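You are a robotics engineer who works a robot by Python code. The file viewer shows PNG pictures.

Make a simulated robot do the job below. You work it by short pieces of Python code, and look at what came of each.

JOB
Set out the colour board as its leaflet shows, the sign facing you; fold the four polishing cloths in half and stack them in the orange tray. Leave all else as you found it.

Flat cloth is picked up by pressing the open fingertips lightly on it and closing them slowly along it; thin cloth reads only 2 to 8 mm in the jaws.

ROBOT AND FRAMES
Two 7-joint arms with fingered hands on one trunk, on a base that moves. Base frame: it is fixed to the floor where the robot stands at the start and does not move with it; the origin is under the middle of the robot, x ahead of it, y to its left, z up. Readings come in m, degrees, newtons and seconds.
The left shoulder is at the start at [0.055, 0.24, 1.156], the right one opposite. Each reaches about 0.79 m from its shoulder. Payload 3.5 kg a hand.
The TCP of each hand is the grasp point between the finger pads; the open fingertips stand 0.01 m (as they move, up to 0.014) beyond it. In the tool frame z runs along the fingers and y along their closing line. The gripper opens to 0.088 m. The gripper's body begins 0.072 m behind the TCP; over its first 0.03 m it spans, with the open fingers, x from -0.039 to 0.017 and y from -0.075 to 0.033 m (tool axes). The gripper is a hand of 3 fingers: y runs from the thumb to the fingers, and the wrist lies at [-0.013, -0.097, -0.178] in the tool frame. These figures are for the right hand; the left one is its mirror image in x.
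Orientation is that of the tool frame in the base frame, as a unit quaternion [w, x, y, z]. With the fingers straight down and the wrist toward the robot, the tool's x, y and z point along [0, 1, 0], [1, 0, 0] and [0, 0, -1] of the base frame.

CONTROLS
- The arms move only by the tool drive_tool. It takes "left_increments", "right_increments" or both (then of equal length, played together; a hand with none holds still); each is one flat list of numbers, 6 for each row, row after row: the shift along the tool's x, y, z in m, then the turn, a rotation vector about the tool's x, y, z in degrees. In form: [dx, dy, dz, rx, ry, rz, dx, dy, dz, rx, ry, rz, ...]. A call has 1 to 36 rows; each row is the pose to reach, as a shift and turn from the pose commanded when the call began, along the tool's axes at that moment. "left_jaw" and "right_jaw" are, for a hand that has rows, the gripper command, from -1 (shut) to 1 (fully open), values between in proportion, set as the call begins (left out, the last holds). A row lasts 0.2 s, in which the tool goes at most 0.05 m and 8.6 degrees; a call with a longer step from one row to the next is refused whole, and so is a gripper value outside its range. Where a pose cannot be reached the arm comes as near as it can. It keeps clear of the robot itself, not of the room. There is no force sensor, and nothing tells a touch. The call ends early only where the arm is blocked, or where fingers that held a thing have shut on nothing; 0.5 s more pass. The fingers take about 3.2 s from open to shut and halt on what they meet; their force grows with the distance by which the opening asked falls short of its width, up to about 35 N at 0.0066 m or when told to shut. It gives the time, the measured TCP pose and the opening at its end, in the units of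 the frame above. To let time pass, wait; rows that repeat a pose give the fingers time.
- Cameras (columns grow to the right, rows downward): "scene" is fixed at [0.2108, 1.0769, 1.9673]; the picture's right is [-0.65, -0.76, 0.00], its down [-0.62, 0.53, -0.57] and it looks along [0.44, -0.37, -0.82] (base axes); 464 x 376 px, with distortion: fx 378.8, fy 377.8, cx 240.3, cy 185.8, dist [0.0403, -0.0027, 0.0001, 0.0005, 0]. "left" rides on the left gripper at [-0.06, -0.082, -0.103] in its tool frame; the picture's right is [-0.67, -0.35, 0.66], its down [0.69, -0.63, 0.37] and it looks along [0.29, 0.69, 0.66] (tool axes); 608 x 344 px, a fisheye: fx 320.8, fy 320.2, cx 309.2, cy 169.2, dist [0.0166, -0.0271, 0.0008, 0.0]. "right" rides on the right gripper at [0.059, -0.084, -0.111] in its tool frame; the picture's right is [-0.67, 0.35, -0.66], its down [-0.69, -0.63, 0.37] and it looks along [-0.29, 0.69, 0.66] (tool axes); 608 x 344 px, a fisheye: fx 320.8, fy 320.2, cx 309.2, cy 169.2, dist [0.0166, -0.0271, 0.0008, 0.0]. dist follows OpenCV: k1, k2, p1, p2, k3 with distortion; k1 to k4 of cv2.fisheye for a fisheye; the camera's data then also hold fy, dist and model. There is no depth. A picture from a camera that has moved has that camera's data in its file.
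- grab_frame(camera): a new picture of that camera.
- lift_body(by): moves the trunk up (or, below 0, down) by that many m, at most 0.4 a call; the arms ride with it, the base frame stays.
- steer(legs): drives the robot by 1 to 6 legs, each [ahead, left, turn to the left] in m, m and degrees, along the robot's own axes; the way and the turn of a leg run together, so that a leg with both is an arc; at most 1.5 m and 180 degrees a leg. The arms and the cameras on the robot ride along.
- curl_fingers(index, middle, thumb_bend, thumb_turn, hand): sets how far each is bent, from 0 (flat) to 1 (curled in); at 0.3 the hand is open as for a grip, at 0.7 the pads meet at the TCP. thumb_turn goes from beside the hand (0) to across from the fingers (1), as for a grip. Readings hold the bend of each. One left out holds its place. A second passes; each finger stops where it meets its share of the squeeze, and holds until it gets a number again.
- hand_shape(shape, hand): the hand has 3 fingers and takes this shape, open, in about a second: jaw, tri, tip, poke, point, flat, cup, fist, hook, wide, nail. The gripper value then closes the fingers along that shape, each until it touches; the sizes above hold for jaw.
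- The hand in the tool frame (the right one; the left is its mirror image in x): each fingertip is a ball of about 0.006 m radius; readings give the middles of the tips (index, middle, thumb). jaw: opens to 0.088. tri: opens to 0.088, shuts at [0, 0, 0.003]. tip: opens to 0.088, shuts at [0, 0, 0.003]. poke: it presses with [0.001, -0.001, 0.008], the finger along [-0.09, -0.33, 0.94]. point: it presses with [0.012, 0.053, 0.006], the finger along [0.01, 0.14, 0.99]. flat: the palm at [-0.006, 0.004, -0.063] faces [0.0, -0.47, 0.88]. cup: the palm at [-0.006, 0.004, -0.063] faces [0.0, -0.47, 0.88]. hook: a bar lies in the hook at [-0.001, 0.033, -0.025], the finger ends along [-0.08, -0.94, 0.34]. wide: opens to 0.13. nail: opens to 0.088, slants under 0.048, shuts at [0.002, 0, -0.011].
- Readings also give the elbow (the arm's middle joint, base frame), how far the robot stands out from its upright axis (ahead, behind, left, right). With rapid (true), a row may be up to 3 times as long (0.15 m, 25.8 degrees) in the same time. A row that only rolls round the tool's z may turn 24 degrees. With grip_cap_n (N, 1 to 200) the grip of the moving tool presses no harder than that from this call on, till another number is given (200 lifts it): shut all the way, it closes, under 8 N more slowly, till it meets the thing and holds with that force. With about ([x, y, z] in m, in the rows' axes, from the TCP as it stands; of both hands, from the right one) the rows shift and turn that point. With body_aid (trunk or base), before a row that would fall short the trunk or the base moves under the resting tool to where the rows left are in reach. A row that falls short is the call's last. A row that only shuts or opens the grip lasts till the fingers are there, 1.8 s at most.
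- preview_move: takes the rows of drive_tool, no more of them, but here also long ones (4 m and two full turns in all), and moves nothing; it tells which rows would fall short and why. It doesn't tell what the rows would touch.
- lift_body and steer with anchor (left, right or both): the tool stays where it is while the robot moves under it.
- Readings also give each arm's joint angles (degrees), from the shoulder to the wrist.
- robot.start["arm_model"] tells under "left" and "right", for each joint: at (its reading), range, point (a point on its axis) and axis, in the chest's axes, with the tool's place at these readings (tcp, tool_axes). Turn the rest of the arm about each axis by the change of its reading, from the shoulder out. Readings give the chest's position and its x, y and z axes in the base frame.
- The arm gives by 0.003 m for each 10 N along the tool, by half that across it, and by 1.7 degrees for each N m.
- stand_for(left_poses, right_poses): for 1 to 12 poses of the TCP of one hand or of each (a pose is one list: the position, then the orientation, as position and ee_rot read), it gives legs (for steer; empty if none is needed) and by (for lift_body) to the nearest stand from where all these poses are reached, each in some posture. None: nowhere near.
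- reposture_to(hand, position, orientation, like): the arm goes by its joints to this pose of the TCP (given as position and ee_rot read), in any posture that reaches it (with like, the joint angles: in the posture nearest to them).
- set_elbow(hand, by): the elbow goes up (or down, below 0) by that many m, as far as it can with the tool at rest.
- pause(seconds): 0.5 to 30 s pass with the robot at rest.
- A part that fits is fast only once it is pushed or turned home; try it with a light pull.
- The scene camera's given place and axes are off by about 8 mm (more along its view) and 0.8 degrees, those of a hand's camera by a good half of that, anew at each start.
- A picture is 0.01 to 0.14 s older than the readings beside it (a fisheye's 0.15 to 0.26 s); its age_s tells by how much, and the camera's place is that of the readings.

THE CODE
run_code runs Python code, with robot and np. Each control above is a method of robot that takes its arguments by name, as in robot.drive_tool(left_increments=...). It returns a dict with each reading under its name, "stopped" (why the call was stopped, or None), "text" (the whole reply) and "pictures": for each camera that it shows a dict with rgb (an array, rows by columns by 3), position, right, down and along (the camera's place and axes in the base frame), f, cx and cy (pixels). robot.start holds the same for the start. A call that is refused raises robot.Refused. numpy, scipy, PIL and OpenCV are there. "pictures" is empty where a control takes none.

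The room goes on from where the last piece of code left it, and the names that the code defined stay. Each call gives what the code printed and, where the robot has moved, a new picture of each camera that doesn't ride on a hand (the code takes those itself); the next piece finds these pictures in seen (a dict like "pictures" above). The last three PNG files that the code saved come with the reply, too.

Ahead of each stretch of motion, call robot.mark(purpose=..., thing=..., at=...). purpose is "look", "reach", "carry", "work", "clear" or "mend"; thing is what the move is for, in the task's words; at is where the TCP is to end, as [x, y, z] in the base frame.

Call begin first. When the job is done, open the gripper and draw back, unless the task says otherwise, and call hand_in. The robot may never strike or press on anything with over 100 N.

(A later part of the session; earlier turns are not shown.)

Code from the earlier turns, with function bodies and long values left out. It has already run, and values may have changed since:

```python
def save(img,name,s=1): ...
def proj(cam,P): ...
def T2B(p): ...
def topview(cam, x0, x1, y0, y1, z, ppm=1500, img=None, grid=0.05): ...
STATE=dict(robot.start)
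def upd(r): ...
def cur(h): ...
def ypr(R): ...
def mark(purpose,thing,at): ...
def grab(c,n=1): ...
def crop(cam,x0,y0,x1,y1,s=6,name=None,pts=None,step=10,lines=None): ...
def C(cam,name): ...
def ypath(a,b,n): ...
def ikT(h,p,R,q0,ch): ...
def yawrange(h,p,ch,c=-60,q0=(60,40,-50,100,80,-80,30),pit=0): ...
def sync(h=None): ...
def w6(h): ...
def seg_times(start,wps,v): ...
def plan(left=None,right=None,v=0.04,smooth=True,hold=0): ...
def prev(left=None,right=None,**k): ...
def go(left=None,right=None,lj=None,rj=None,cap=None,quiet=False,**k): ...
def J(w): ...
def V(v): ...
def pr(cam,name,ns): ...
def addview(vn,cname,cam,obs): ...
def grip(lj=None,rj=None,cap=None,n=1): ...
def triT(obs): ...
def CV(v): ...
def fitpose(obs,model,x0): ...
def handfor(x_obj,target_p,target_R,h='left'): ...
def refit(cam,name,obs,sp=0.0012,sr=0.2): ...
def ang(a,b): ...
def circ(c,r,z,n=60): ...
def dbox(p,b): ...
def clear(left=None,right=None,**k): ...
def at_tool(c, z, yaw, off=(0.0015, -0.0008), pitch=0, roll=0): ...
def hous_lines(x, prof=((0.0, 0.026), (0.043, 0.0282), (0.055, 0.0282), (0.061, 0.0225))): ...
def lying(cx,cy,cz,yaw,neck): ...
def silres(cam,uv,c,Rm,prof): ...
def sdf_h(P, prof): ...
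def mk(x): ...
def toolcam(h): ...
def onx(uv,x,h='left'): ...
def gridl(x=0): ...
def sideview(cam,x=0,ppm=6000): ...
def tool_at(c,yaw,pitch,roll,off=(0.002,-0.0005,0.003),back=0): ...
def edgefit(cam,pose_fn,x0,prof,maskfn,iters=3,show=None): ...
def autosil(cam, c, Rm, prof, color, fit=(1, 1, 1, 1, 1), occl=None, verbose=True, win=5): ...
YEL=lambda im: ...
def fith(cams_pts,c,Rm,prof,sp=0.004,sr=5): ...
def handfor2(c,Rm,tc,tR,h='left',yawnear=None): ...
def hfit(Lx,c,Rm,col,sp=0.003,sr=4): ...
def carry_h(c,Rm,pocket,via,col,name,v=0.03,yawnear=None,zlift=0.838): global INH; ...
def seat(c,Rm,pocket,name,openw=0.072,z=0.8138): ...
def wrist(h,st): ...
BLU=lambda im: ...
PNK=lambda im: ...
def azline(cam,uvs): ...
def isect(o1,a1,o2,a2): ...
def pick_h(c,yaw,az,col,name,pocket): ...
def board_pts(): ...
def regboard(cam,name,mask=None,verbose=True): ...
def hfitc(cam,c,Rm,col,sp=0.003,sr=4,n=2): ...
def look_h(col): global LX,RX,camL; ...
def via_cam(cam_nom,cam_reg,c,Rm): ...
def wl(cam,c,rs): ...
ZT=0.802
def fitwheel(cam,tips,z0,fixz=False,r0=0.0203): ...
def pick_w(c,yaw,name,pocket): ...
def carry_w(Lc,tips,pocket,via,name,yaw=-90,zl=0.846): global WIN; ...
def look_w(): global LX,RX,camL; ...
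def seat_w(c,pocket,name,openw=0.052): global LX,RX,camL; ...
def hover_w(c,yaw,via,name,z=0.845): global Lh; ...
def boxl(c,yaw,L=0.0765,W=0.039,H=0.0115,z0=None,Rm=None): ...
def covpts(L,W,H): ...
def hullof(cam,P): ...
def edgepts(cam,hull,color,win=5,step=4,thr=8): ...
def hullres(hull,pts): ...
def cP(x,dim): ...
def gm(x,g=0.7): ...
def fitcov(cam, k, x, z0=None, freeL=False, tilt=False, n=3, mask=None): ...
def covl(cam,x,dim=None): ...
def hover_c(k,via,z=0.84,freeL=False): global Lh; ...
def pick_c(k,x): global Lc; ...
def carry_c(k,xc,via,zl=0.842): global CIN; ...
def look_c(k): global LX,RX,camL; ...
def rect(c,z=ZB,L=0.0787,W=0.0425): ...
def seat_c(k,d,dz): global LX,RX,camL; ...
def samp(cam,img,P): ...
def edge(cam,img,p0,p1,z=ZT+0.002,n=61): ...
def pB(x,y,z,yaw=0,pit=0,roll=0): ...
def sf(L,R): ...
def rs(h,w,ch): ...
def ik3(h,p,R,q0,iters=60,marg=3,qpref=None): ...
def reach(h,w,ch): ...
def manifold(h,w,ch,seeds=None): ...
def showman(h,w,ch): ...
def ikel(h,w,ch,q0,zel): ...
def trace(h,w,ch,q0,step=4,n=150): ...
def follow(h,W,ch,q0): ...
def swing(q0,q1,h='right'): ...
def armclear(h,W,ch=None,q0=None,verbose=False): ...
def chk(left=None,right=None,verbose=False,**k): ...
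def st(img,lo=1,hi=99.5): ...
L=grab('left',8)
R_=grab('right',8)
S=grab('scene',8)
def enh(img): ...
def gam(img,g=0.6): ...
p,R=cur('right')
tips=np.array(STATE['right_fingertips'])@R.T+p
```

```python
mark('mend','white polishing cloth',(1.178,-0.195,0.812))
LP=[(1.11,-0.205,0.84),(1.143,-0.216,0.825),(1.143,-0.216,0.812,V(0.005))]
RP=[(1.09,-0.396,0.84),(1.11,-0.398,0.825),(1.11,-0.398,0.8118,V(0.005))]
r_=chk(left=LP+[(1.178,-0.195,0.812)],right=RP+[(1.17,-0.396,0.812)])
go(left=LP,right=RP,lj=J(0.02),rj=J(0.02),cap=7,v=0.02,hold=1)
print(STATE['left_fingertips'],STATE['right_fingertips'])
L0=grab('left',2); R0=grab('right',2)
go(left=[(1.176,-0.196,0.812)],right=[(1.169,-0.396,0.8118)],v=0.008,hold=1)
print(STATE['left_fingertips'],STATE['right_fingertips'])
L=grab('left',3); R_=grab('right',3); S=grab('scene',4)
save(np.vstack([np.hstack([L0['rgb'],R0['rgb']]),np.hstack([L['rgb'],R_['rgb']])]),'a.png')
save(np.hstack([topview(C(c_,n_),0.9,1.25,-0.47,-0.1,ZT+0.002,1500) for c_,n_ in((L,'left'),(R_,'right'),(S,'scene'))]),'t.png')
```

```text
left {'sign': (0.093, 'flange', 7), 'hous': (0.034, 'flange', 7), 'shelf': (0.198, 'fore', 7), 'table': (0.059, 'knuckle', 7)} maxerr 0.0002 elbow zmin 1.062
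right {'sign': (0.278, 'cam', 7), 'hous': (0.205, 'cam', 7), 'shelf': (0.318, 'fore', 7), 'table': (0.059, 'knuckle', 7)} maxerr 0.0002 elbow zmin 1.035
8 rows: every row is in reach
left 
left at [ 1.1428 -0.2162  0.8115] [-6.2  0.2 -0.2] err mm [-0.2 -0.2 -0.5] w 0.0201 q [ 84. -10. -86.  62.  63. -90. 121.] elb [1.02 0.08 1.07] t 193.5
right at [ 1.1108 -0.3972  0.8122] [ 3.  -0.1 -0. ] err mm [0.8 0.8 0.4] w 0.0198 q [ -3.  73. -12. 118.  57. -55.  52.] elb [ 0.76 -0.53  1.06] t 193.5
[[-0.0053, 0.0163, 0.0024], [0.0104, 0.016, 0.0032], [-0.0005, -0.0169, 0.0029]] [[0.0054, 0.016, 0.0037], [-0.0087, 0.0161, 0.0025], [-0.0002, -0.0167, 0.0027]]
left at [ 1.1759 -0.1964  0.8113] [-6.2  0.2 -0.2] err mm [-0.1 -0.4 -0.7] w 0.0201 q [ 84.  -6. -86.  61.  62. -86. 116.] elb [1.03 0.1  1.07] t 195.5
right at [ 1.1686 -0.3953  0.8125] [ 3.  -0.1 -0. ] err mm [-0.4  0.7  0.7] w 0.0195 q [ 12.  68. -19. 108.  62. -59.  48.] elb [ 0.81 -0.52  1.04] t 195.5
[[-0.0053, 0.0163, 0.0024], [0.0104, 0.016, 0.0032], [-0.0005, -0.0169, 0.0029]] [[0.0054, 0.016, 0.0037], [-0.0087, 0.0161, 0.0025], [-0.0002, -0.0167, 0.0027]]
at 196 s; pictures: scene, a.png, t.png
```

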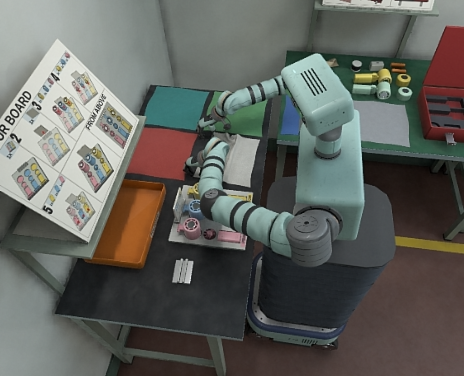

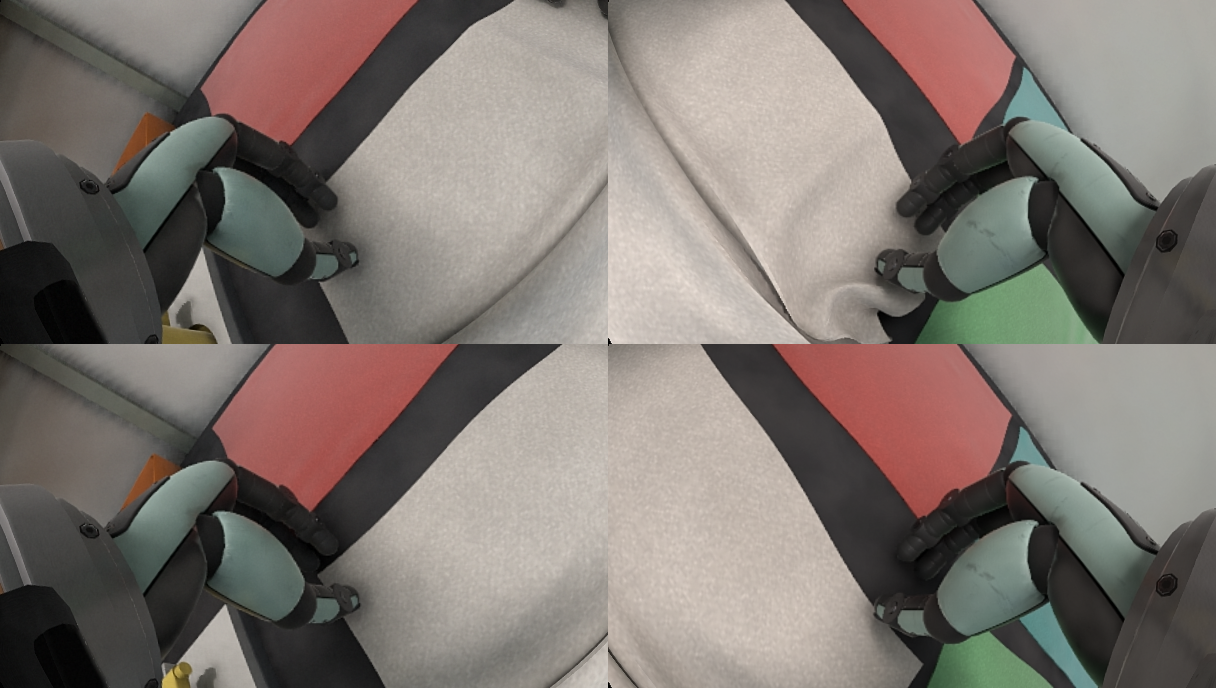

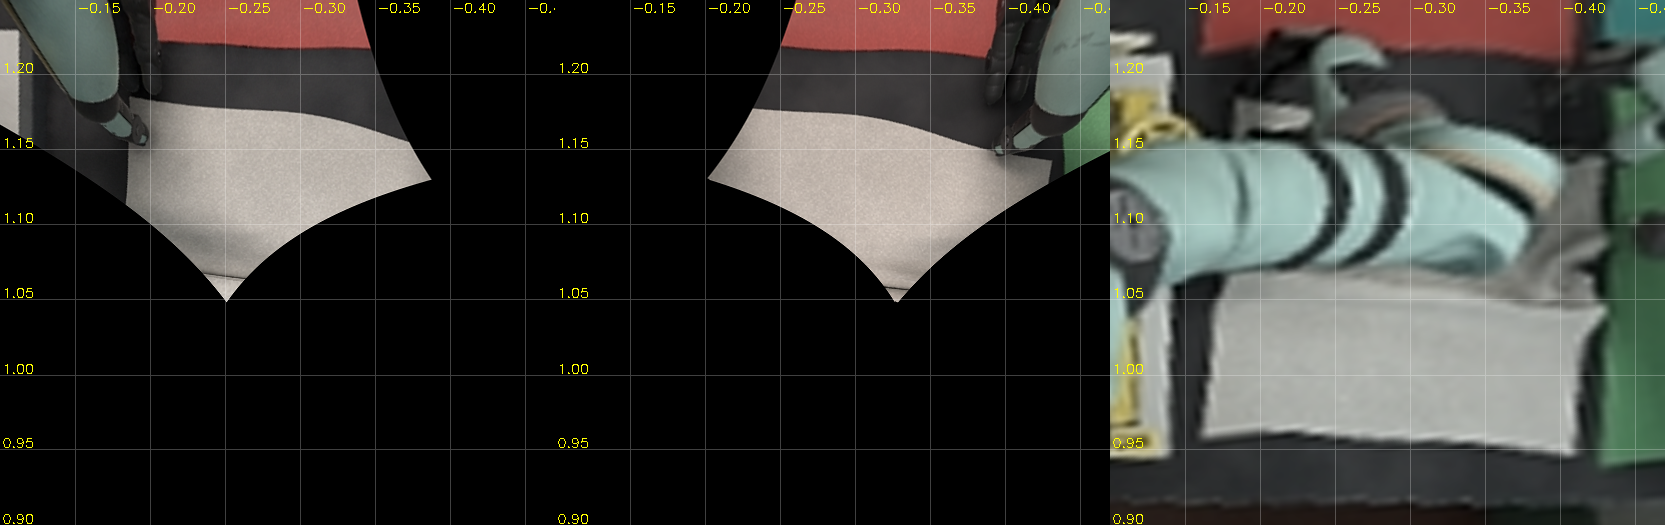

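```python
mark('mend','white polishing cloth',(1.178,-0.195,0.809))
LP=[(1.174,-0.198,0.819),(1.155,-0.211,0.819),(1.153,-0.211,0.809,V(0.004))]
RP=[(1.165,-0.396,0.82),(1.118,-0.40,0.821),(1.115,-0.40,0.8085,V(0.004))]
go(left=LP,right=RP,v=0.015,hold=1)
print(STATE['left_fingertips'],STATE['right_fingertips'])
L0=grab('left',2); R0=grab('right',2)
go(left=[(1.176,-0.197,0.809)],right=[(1.167,-0.396,0.8085)],v=0.006,hold=1)
print(STATE['left_fingertips'],STATE['right_fingertips'])
L=grab('left',3); R_=grab('right',3); S=grab('scene',4)
save(np.vstack([np.hstack([L0['rgb'],R0['rgb']]),np.hstack([L['rgb'],R_['rgb']])]),'a.png')
save(np.hstack([topview(C(c_,n_),0.9,1.25,-0.47,-0.1,ZT+0.002,1500) for c_,n_ in((L,'left'),(R_,'right'),(S,'scene'))]),'t.png')
```

```text
left at [ 1.1534 -0.2114  0.8107] [-6.2  0.3 -0.1] err mm [ 0.4 -0.4  1.7] w 0.0208 q [ 84.  -9. -87.  61.  63. -88. 119.] elb [1.02 0.09 1.07] t 197.8
right at [ 1.1156 -0.3992  0.8107] [ 3.  -0.1 -0. ] err mm [0.6 0.8 2.2] w 0.0201 q [ -1.  73. -14. 117.  57. -55.  51.] elb [ 0.76 -0.53  1.06] t 197.8
[[-0.0053, 0.0163, 0.0024], [0.0094, 0.0159, 0.0025], [0.0008, -0.0161, 0.002]] [[0.0054, 0.016, 0.0037], [-0.0087, 0.0161, 0.0025], [0.0005, -0.0164, 0.003]]
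left at [ 1.1742 -0.1977  0.8105] [-6.3  0.3 -0.1] err mm [-1.8 -0.7  1.5] w 0.0208 q [ 84.  -6. -86.  60.  62. -85. 116.] elb [1.03 0.1  1.07] t 200.5
right at [ 1.1659 -0.3955  0.8112] [ 3. -0.  0.] err mm [-1.1  0.5  2.7] w 0.0208 q [ 11.  69. -20. 108.  61. -58.  48.] elb [ 0.81 -0.52  1.04] t 200.5
[[-0.0053, 0.0163, 0.0024], [0.0087, 0.0147, 0.0026], [0.0012, -0.0152, 0.002]] [[0.0052, 0.0157, 0.0042], [-0.0089, 0.0162, 0.0045], [0.0007, -0.0157, 0.0021]]
at 200 s; pictures: scene, a.png, t.png
```

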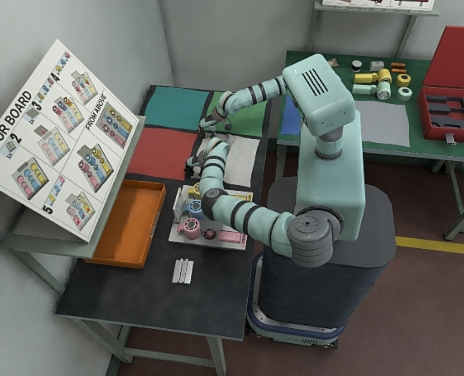

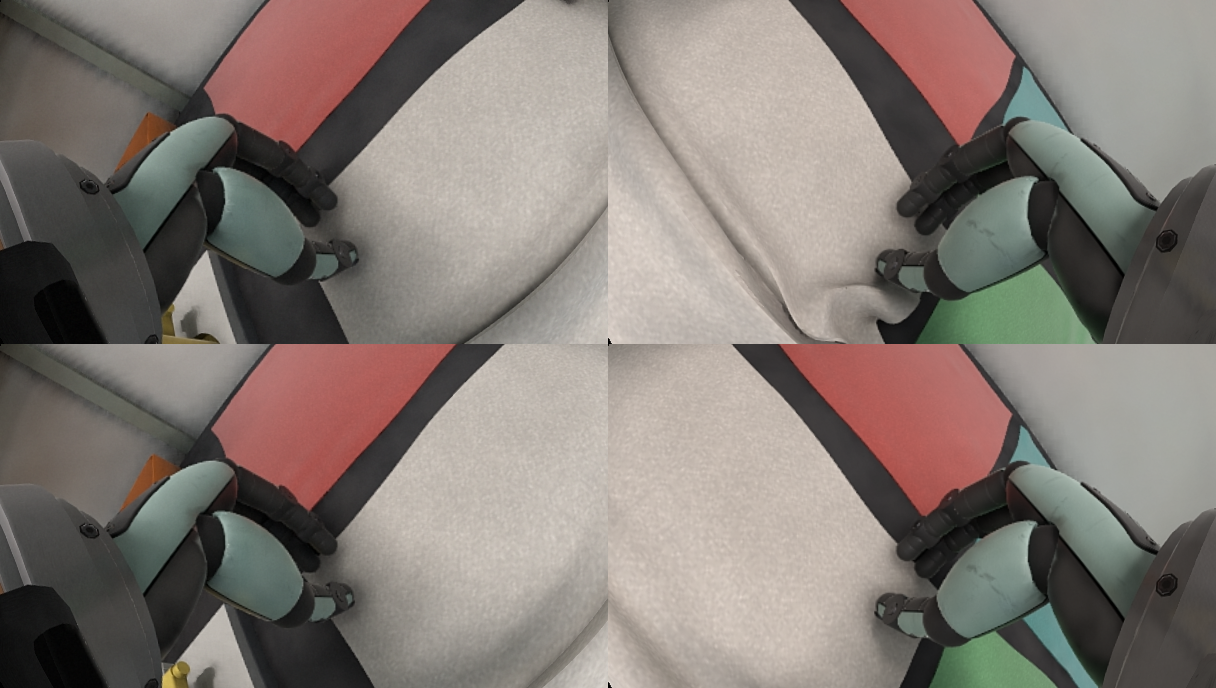

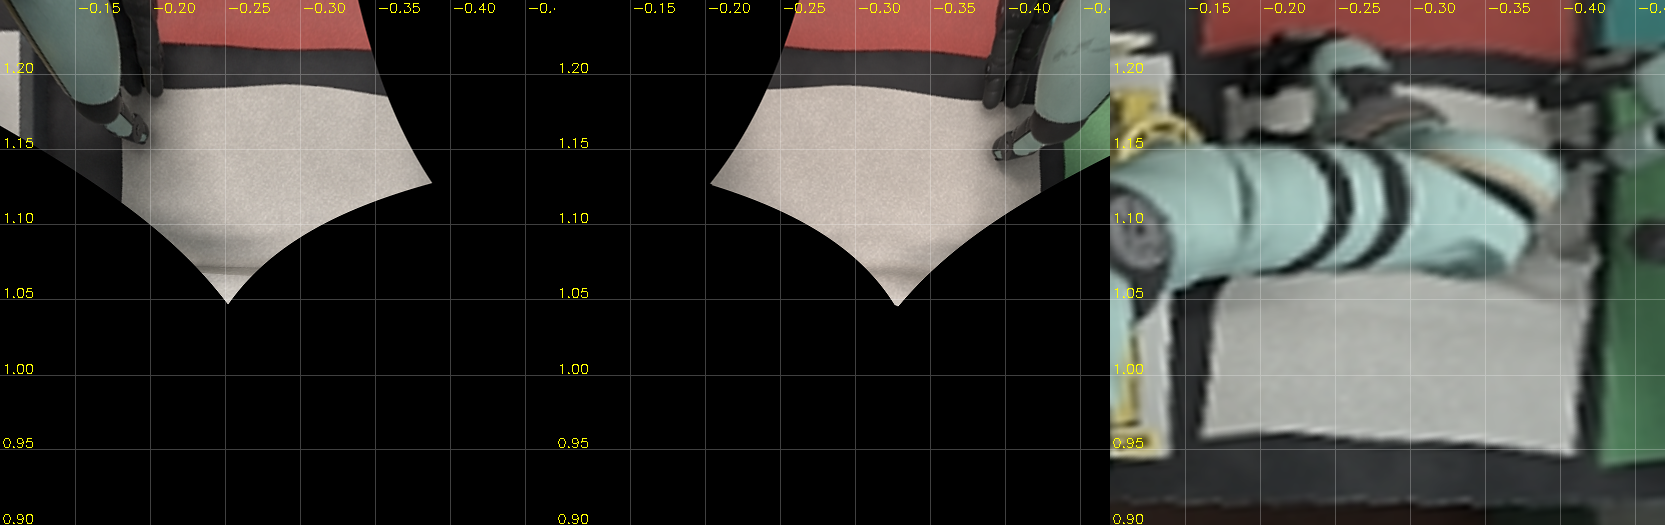

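```python
mark('mend','white polishing cloth',(1.0745,-0.203,0.808))
l=(1.0745,-0.203); r=(1.065,-0.391)
LP=[(1.174,-0.198,0.822,V(0.008)),(1.13,-0.20,0.84),l+(0.835,-6,1,0)]
RP=[(1.166,-0.396,0.822,V(0.008)),(1.12,-0.394,0.84),r+(0.835,3,1,0)]
go(left=LP[:1],right=RP[:1],quiet=True)
go(left=LP[1:]+[l+(0.816,V(0.008)),l+(0.8085,V(0.003))],right=RP[1:]+[r+(0.816,V(0.008)),r+(0.808,V(0.003))],lj=1,rj=1,v=0.018,cap=7.5,hold=1)
def tips(): print('  tips',STATE['left_fingertips'],STATE['right_fingertips'])
def pair(n=2):
    global L,R_
    L=grab('left',n); R_=grab('right',n); return np.hstack([L['rgb'],R_['rgb']])
tips(); ims=[pair()]
for wd in(0.06,0.035):
    grip(lj=J(wd),rj=J(wd)); ims.append(pair())
save(np.vstack(ims),'a.png')
```

```text
left at [ 1.074  -0.2034  0.8095] [-6.3  1.   0.1] err mm [-0.5 -0.4  1. ] w 0.0812 q [  85.   -8.  -92.   78.   68. -101.  139.] elb [1.03 0.09 1.07] t 204.3
right at [ 1.065  -0.3904  0.8096] [3.  1.1 0.2] err mm [0.  0.6 1.6] w 0.0815 q [-15.  74.  -7. 125.  49. -52.  56.] elb [ 0.72 -0.53  1.07] t 204.3
  tips [[-0.0043, 0.0492, 0.0023], [0.0094, 0.05, 0.0027], [0.0007, -0.0507, 0.0013]] [[0.0058, 0.0487, 0.0023], [-0.0088, 0.0493, 0.0032], [0.0002, -0.0498, 0.0017]]
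left grip w 0.0598 at [ 1.0725 -0.2033  0.8104] [-6.4  0.6  0.1] tips [[-0.0053, 0.0291, 0.0044], [0.0094, 0.0326, 0.0026], [-0.0003, -0.0395, 0.0033]] t 205.9
right grip w 0.0527 at [ 1.0635 -0.3902  0.8106] [3.  0.7 0.2] tips [[0.0052, 0.0289, 0.0034], [-0.009, 0.0328, 0.0028], [0.0008, -0.0333, 0.0033]] t 205.9
left grip w 0.0496 at [ 1.0724 -0.2034  0.8105] [-6.4  0.6  0.1] tips [[-0.0049, 0.0234, 0.0028], [0.0093, 0.0288, 0.0032], [-0.0004, -0.0355, 0.0032]] t 206.6
right grip w 0.0403 at [ 1.0636 -0.3903  0.8106] [3.  0.7 0.2] tips [[0.0054, 0.022, 0.0035], [-0.0089, 0.0276, 0.0028], [-0.0002, -0.027, 0.0022]] t 206.6
at 207 s; pictures: scene, a.png
```

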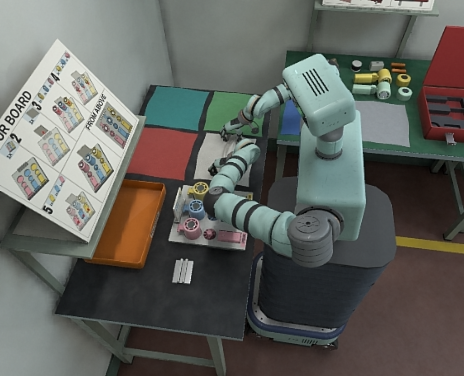

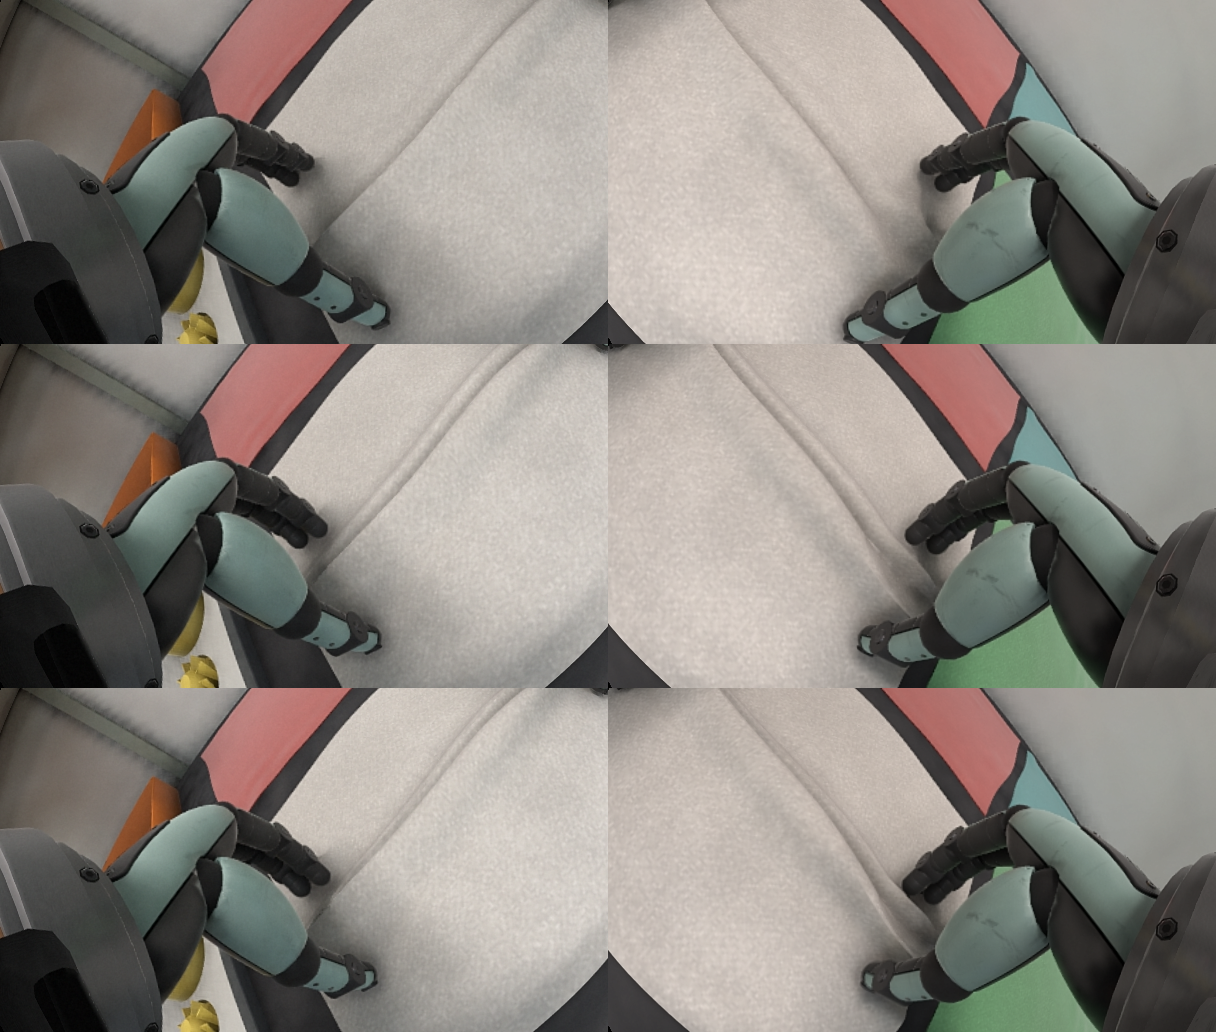

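```python
pair(6); S=grab('scene',6)
def tops(z=ZT+0.002,x0=0.9,x1=1.25,y0=-0.47,y1=-0.1,ppm=1500): save(np.hstack([topview(C(c_,n_),x0,x1,y0,y1,z,ppm) for c_,n_ in((L,'left'),(R_,'right'),(S,'scene'))]),'t.png')
tops()
save(np.hstack([crop(L,270,130,450,330,4),crop(R_,180,130,360,330,4)]),'h.png')
```

```text
at 208 s; pictures: t.png, h.png
```

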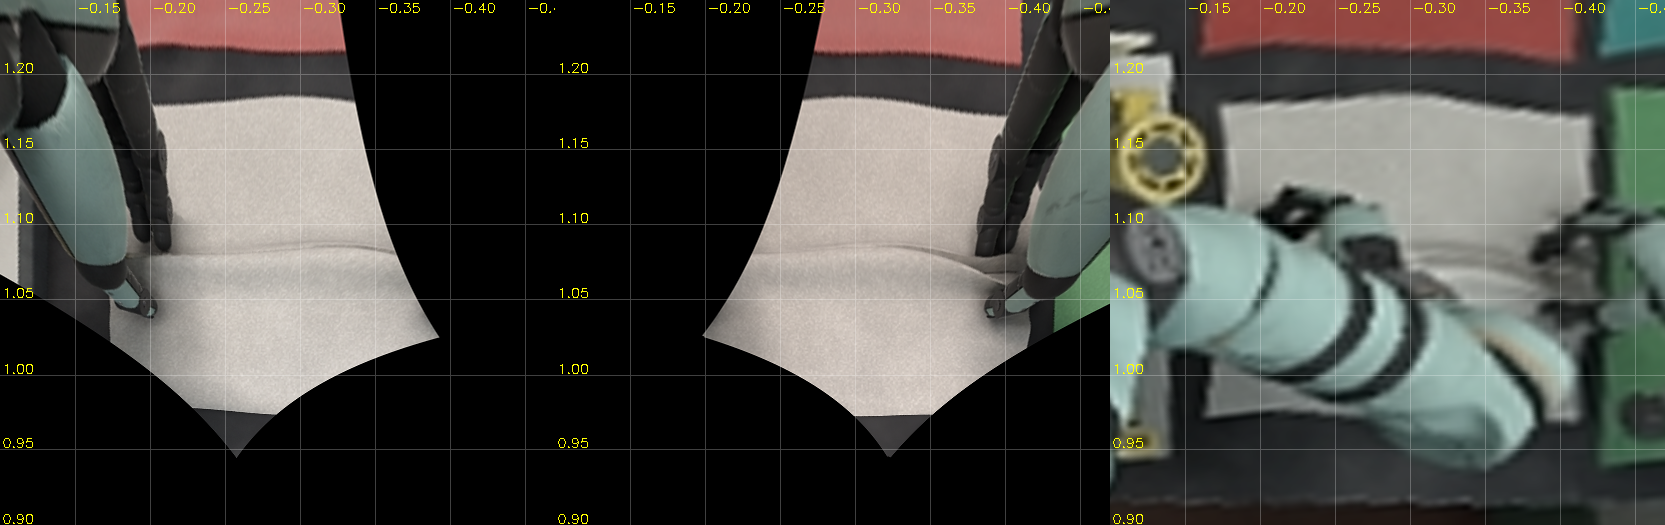

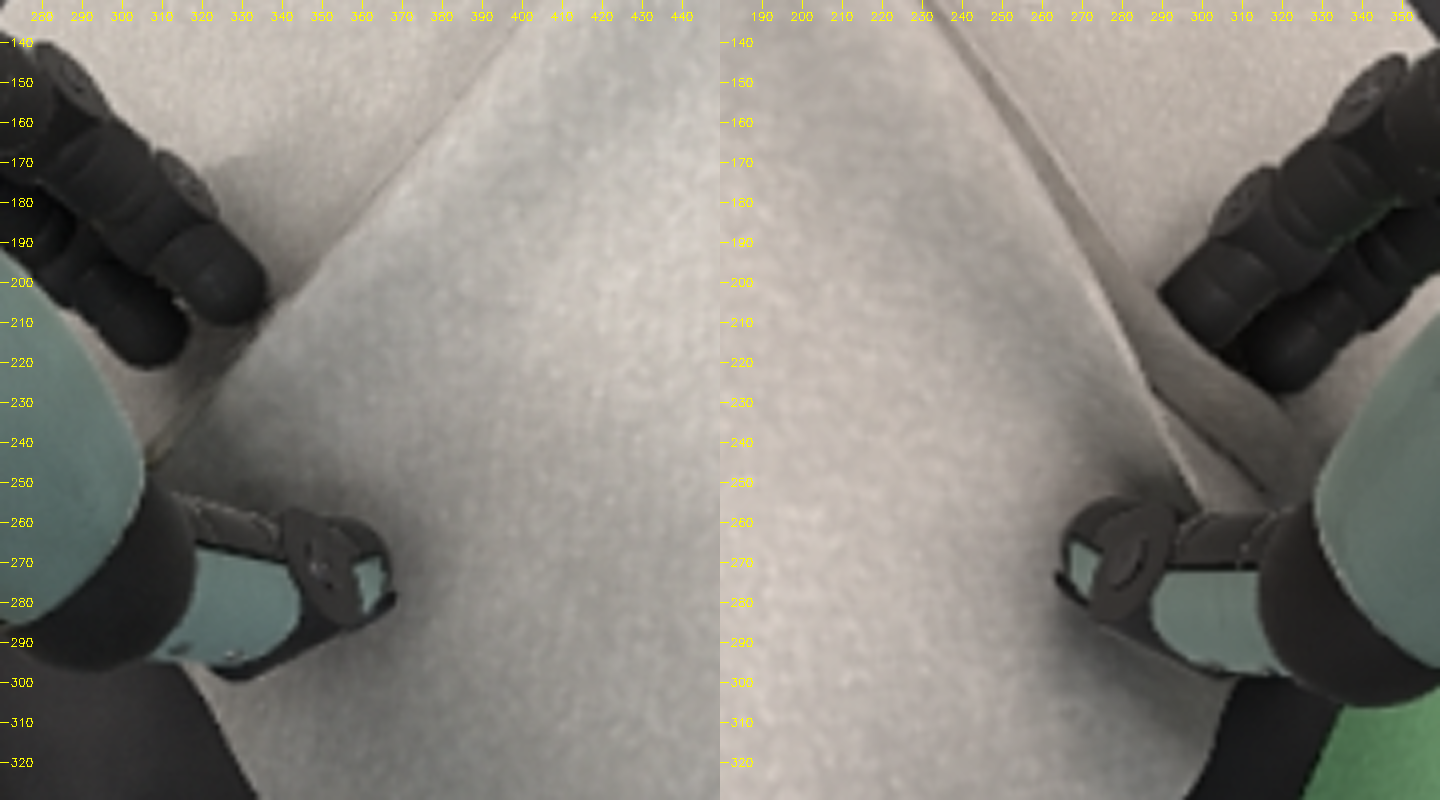

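```python
ims=[]
grip(lj=-1,rj=-1,cap=7.5); pair(); ims.append(np.hstack([crop(L,280,160,420,300,5),crop(R_,210,160,350,300,5)]))
r_=upd(robot.pause(seconds=1.0)); tips(); print(STATE['left_gripper_width'],STATE['right_gripper_width'])
pair(4); ims.append(np.hstack([crop(L,280,160,420,300,5),crop(R_,210,160,350,300,5)])); S=grab('scene',4)
save(np.vstack(ims),'h.png'); tops()
```

```text
left grip w 0.0232 at [ 1.0718 -0.2037  0.8103] [-6.4  0.4 -0. ] tips [[-0.0048, 0.009, 0.0006], [0.0086, 0.0126, 0.0017], [0.0, -0.0212, 0.0019]] t 208.5
right grip w 0.0183 at [ 1.065  -0.3903  0.8093] [3.  1.  0.2] tips [[0.0052, 0.0091, 0.0022], [-0.009, 0.0141, 0.002], [0.0006, -0.0094, 0.0005]] t 208.5
  tips [[-0.0051, 0.0038, 0.0024], [0.0091, 0.0073, 0.0019], [-0.0001, -0.0135, 0.0015]] [[0.0052, 0.0059, 0.0018], [-0.0098, 0.009, 0.0025], [0.001, -0.0077, 0.001]]
0.013 0.0105
at 210 s; pictures: scene, h.png, t.png
```

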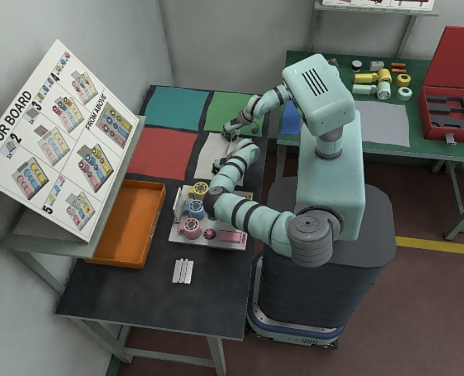

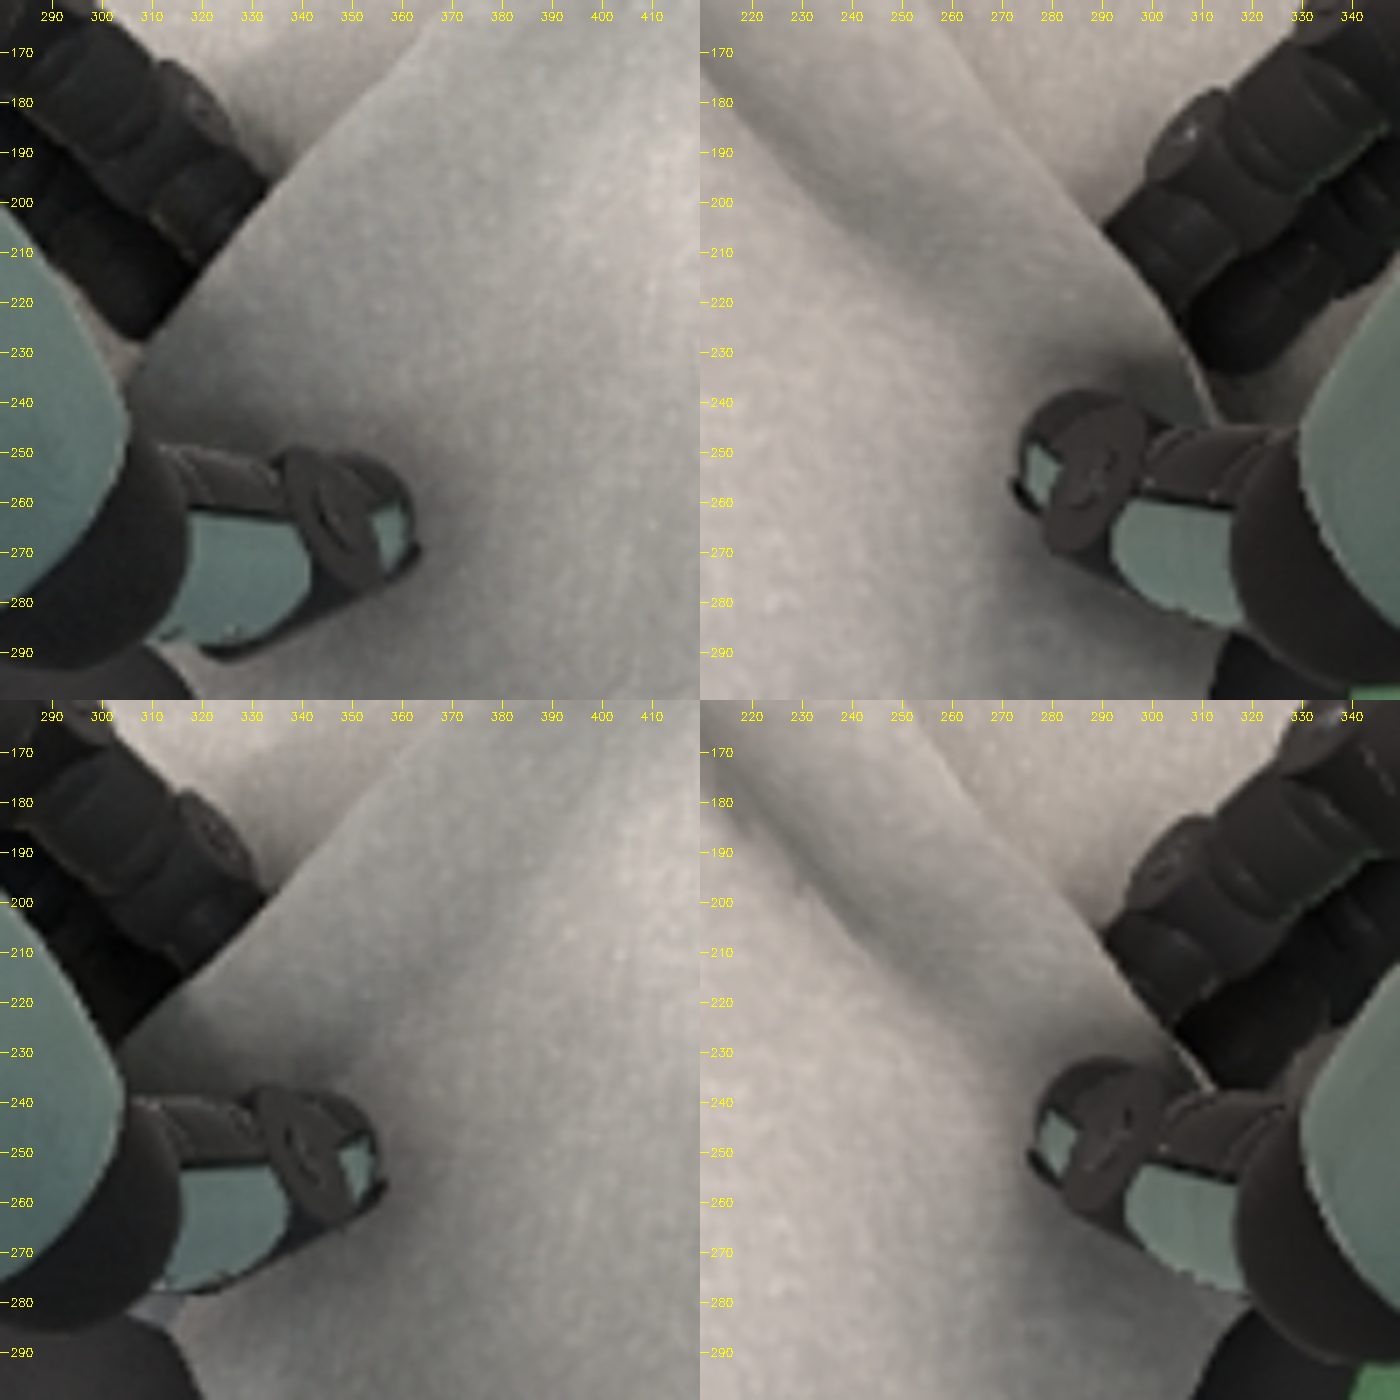

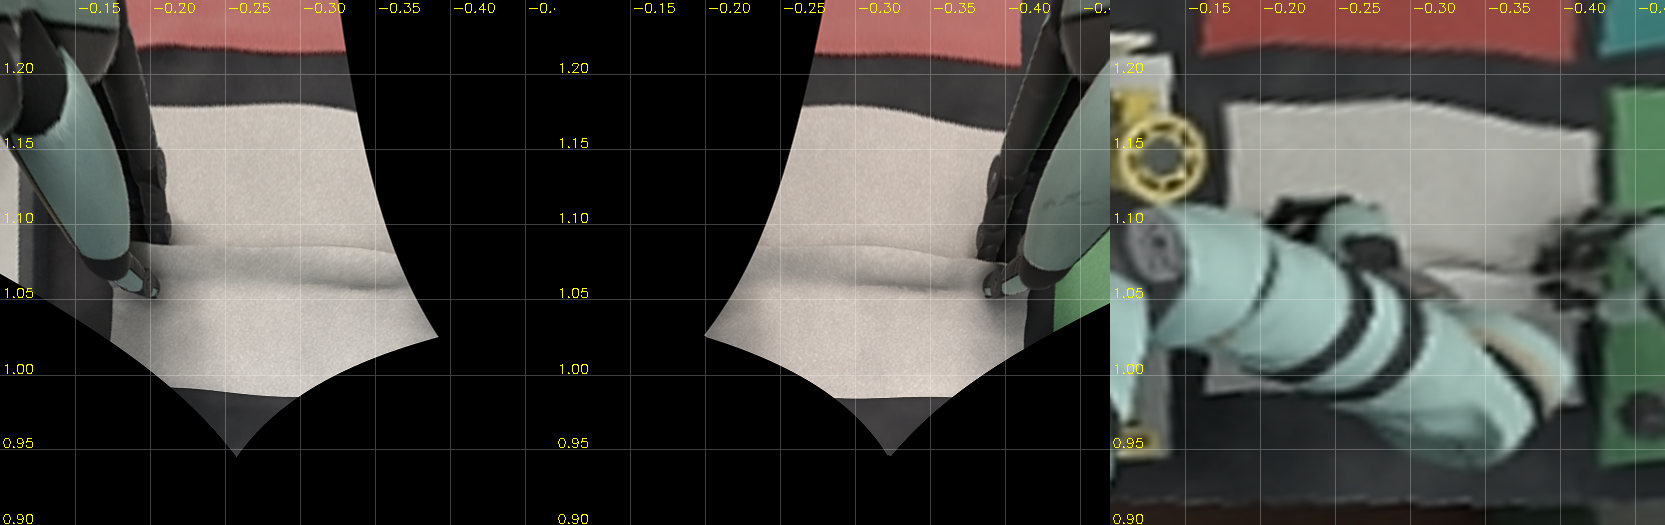

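```python
mark('mend','white polishing cloth',(1.05,-0.203,0.8085))
go(left=[(1.0745-0.025,-0.203,0.8085)],right=[(1.065-0.022,-0.391,0.808)],v=0.0018,smooth=False,lj=1,rj=1,hold=1); tips()
pair(4); S=grab('scene',4); tops(); save(pair(2),'a.png')
```

```text
left at [ 1.0499 -0.2029  0.8094] [-6.2  1.2  0.2] err mm [0.4 0.1 0.9] w 0.0775 q [  82.   -9.  -90.   82.   67. -108.  143.] elb [1.02 0.09 1.06] t 213.1
right at [ 1.0425 -0.3906  0.8097] [3.  1.1 0.2] err mm [-0.5  0.4  1.7] w 0.0769 q [-22.  74.  -3. 128.  47. -50.  56.] elb [ 0.7  -0.53  1.08] t 213.1
  tips [[-0.0055, 0.0499, 0.0022], [0.0093, 0.0489, 0.003], [-0.0005, -0.0475, 0.0005]] [[0.0052, 0.0491, 0.0022], [-0.0086, 0.0505, 0.0033], [0.0008, -0.0475, 0.0009]]
at 214 s; pictures: scene, t.png, a.png
```

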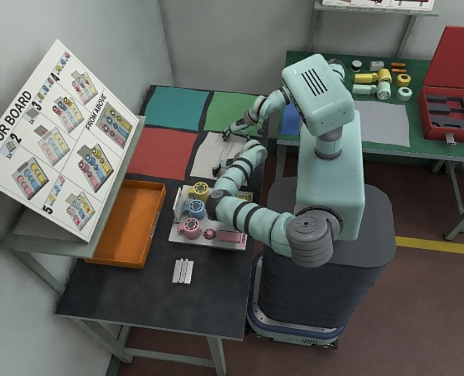

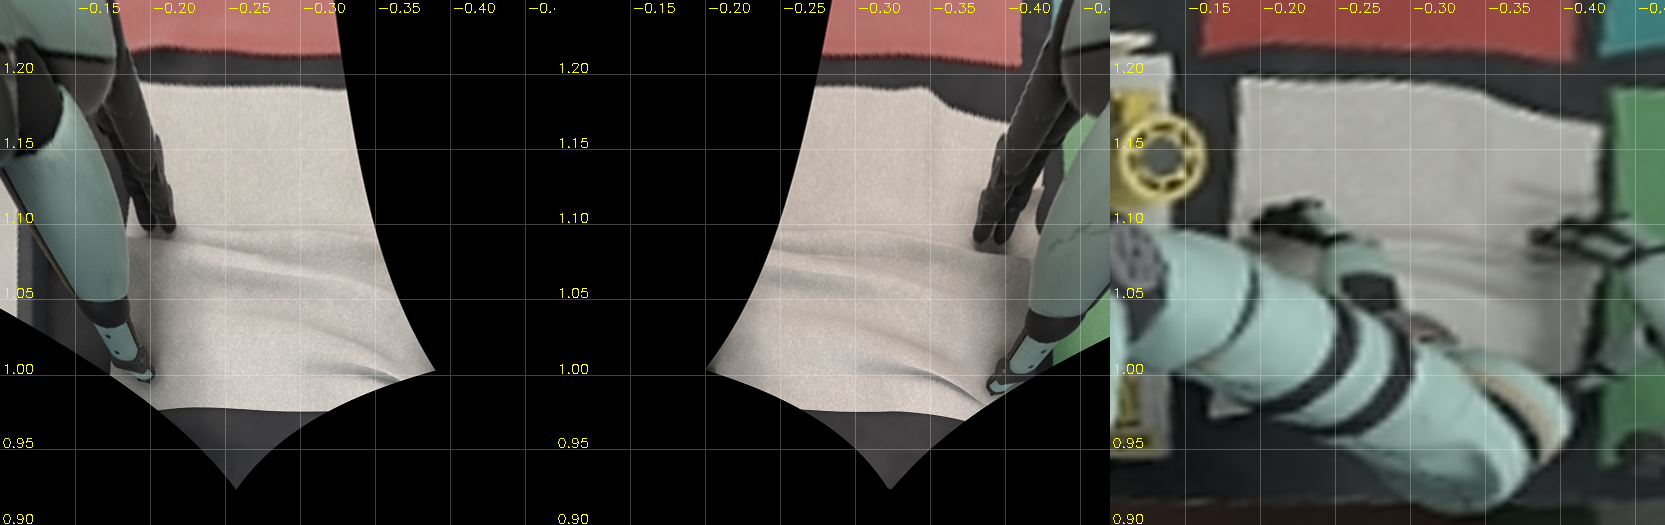

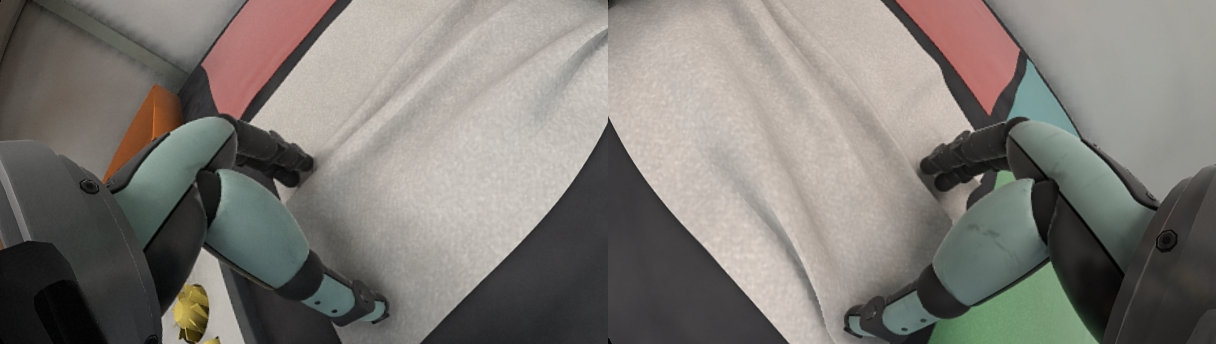

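```python
go(left=[(1.0495,-0.203,0.822,V(0.007)),(1.085,-0.205,0.832,-6,0.5,0)],right=[(1.043,-0.391,0.822,V(0.007)),(1.06,-0.391,0.832,3,0.5,0)],v=0.015,hold=1)
save(pair(4),'a.png'); S=grab('scene',6); tops()
```

```text
left at [ 1.0843 -0.2046  0.8314] [-6.2  0.4  0.2] err mm [-0.7  0.4 -0.6] w 0.084 q [  84.   -7.  -86.   79.   68. -105.  136.] elb [1.03 0.1  1.07] t 217.2
right at [ 1.0603 -0.3907  0.8324] [3.  0.4 0.2] err mm [0.3 0.3 0.4] w 0.0849 q [-18.  77.  -2. 129.  53. -53.  57.] elb [ 0.72 -0.54  1.09] t 217.2
at 217 s; pictures: scene, a.png, t.png
```

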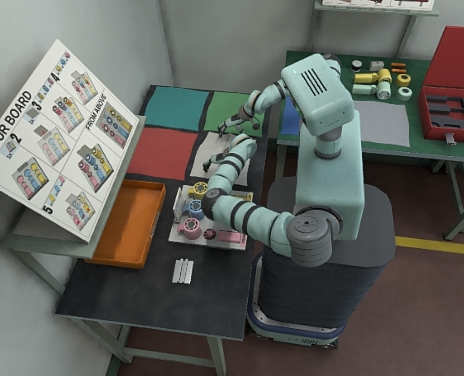

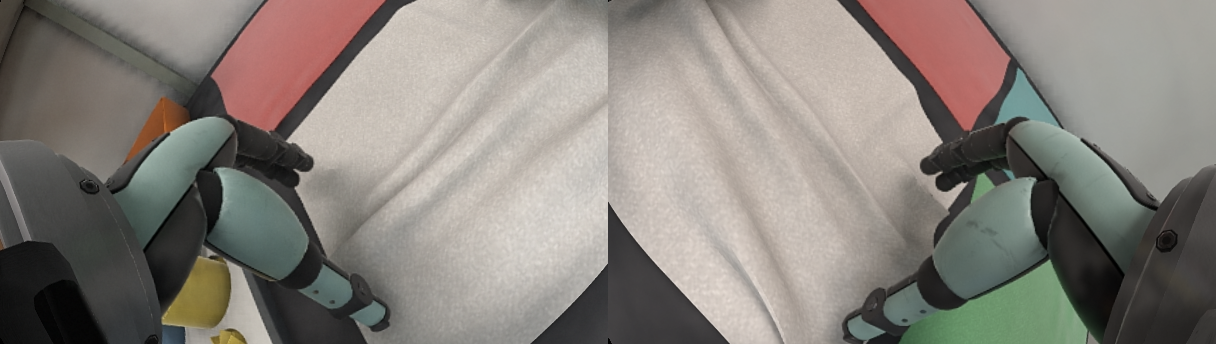

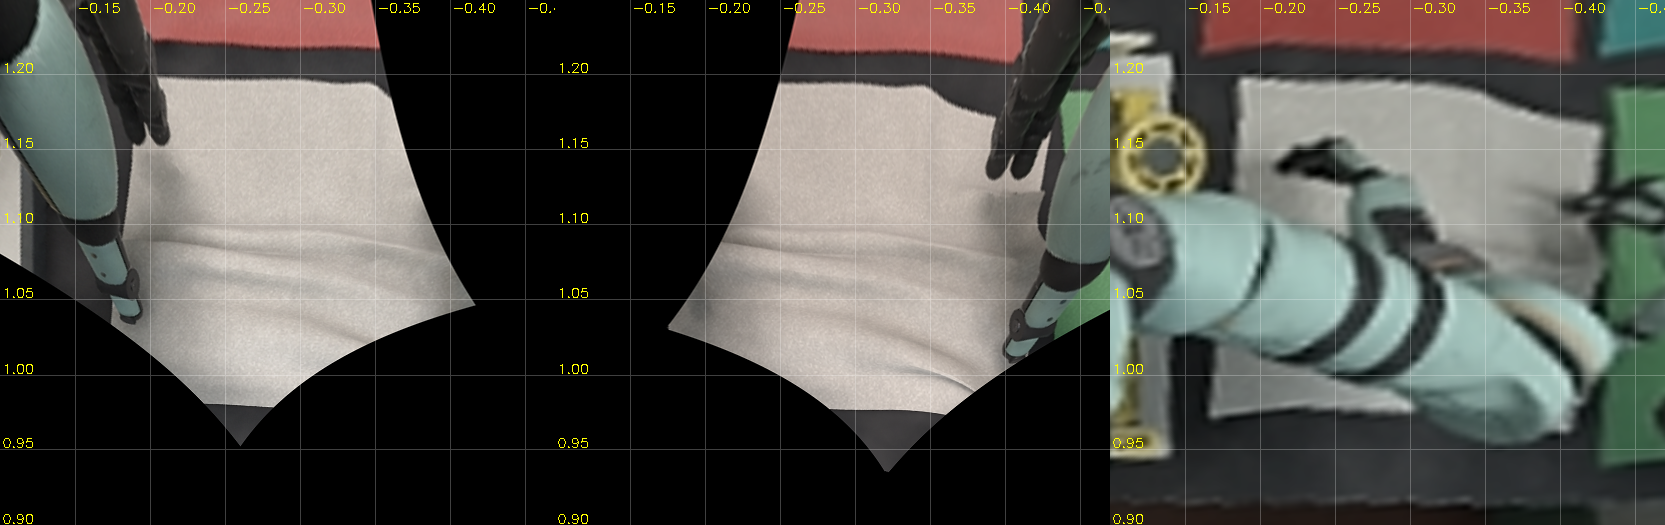

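```python
def inview(cam,P):
    uv=proj(cam,T2B(P)); return (uv[:,0]>1)&(uv[:,0]<606)&(uv[:,1]>1)&(uv[:,1]<342)
def edgeX(cam,img,x0,x1,y,z=ZT+0.002,isc=lambda v:v.mean(1)>105):
    # from x0 (on the cloth) toward x1: last cloth point
    xs=np.arange(x0,x1,0.0005*np.sign(x1-x0)); P=np.c_[xs,np.full(len(xs),y),np.full(len(xs),z)]; ok=inview(cam,P); v=samp(cam,img,P); m=isc(v)
    for i in range(len(xs)-4):
        if not ok[i+3]: return np.nan
        if not m[i:i+4].any(): return xs[i]
    return np.nan
def FB(isc=lambda v:v.mean(1)>95,yl=(-0.24,-0.222),yr=(-0.345,-0.375)):
    out={}
    for h,cam,ys in(('left',L,yl),('right',R_,yr)):
        c=C(cam,h); p,R=cur(h); t=np.array(STATE[h+'_fingertips'])@R.T+p; xt=t[2,0]; xf=t[:2,0].mean()
        f=edgeX(c,cam['rgb'],p[0]-0.05,p[0]-0.15,ys[0],isc=isc); b=edgeX(c,cam['rgb'],p[0]+0.06,p[0]+0.15,ys[1],isc=isc)
        print(h,'front %.4f thumb %.4f F %.0f | fingers %.4f back %.4f B %.0f | span %.0f'%(f,xt,(xt-f)*1000,xf,b,(b-xf)*1000,(b-f)*1000)); out[h]=(f,xt,xf,b)
    return out
l=(1.086,-0.207); r=(1.066,-0.391)
mark('mend','white polishing cloth',l+(0.807,))
go(left=[l+(0.816,-6,0.7,0),l+(0.8075,V(0.003))],right=[r+(0.816,3,0.7,0),r+(0.8068,V(0.003))],lj=J(0.076),rj=1,v=0.006,cap=12,hold=1); tips()
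pair(2); FB()
go(left=[l+(0.8075,)],right=[r+(0.8068,)],lj=J(0.05),rj=J(0.055),hold=5); tips()
save(pair(3),'a.png'); FB(); S=grab('scene',4); tops()
```

```text
left at [ 1.0861 -0.2071  0.81  ] [-6.1  1.  -0.1] err mm [ 0.1 -0.1  2.5] w 0.0753 q [  82.   -8.  -88.   75.   64. -102.  134.] elb [1.02 0.09 1.06] t 219.1
right at [ 1.0666 -0.3899  0.8093] [3.  0.6 0.1] err mm [0.6 1.1 2.5] w 0.0849 q [-14.  73.  -7. 125.  50. -52.  55.] elb [ 0.72 -0.53  1.07] t 219.1
  tips [[-0.0056, 0.044, 0.0046], [0.0095, 0.0429, 0.0026], [0.0002, -0.0435, 0.0017]] [[0.0052, 0.0491, 0.0022], [-0.0103, 0.0512, 0.0026], [-0.0006, -0.0499, 0.0013]]
left front nan thumb 1.0429 F nan | fingers 1.1296 back 1.1961 B 67 | span nan
right front 0.9751 thumb 1.0168 F 42 | fingers 1.1168 back 1.1761 B 59 | span 201
left at [ 1.0842 -0.2075  0.8104] [-6.3  0.6 -0.2] err mm [-1.8 -0.5  2.9] w 0.0372 q [  82.   -8.  -88.   75.   65. -101.  134.] elb [1.02 0.09 1.06] t 221.4
right at [ 1.0656 -0.39    0.8105] [3.  0.3 0.1] err mm [-0.4  1.   3.7] w 0.0403 q [-14.  74.  -7. 125.  51. -53.  55.] elb [ 0.72 -0.53  1.07] t 221.4
  tips [[-0.0047, 0.0229, 0.0028], [0.0091, 0.0244, 0.0028], [-0.0002, -0.025, 0.0022]] [[0.0048, 0.0197, 0.0027], [-0.0099, 0.0298, 0.0032], [-0.0005, -0.0291, 0.0031]]
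left front 0.9887 thumb 1.0593 F 71 | fingers 1.1079 back 1.1887 B 81 | span 200
right front 0.9736 thumb 1.0366 F 63 | fingers 1.0905 back 1.1621 B 72 | span 188
at 221 s; pictures: scene, a.png, t.png
```

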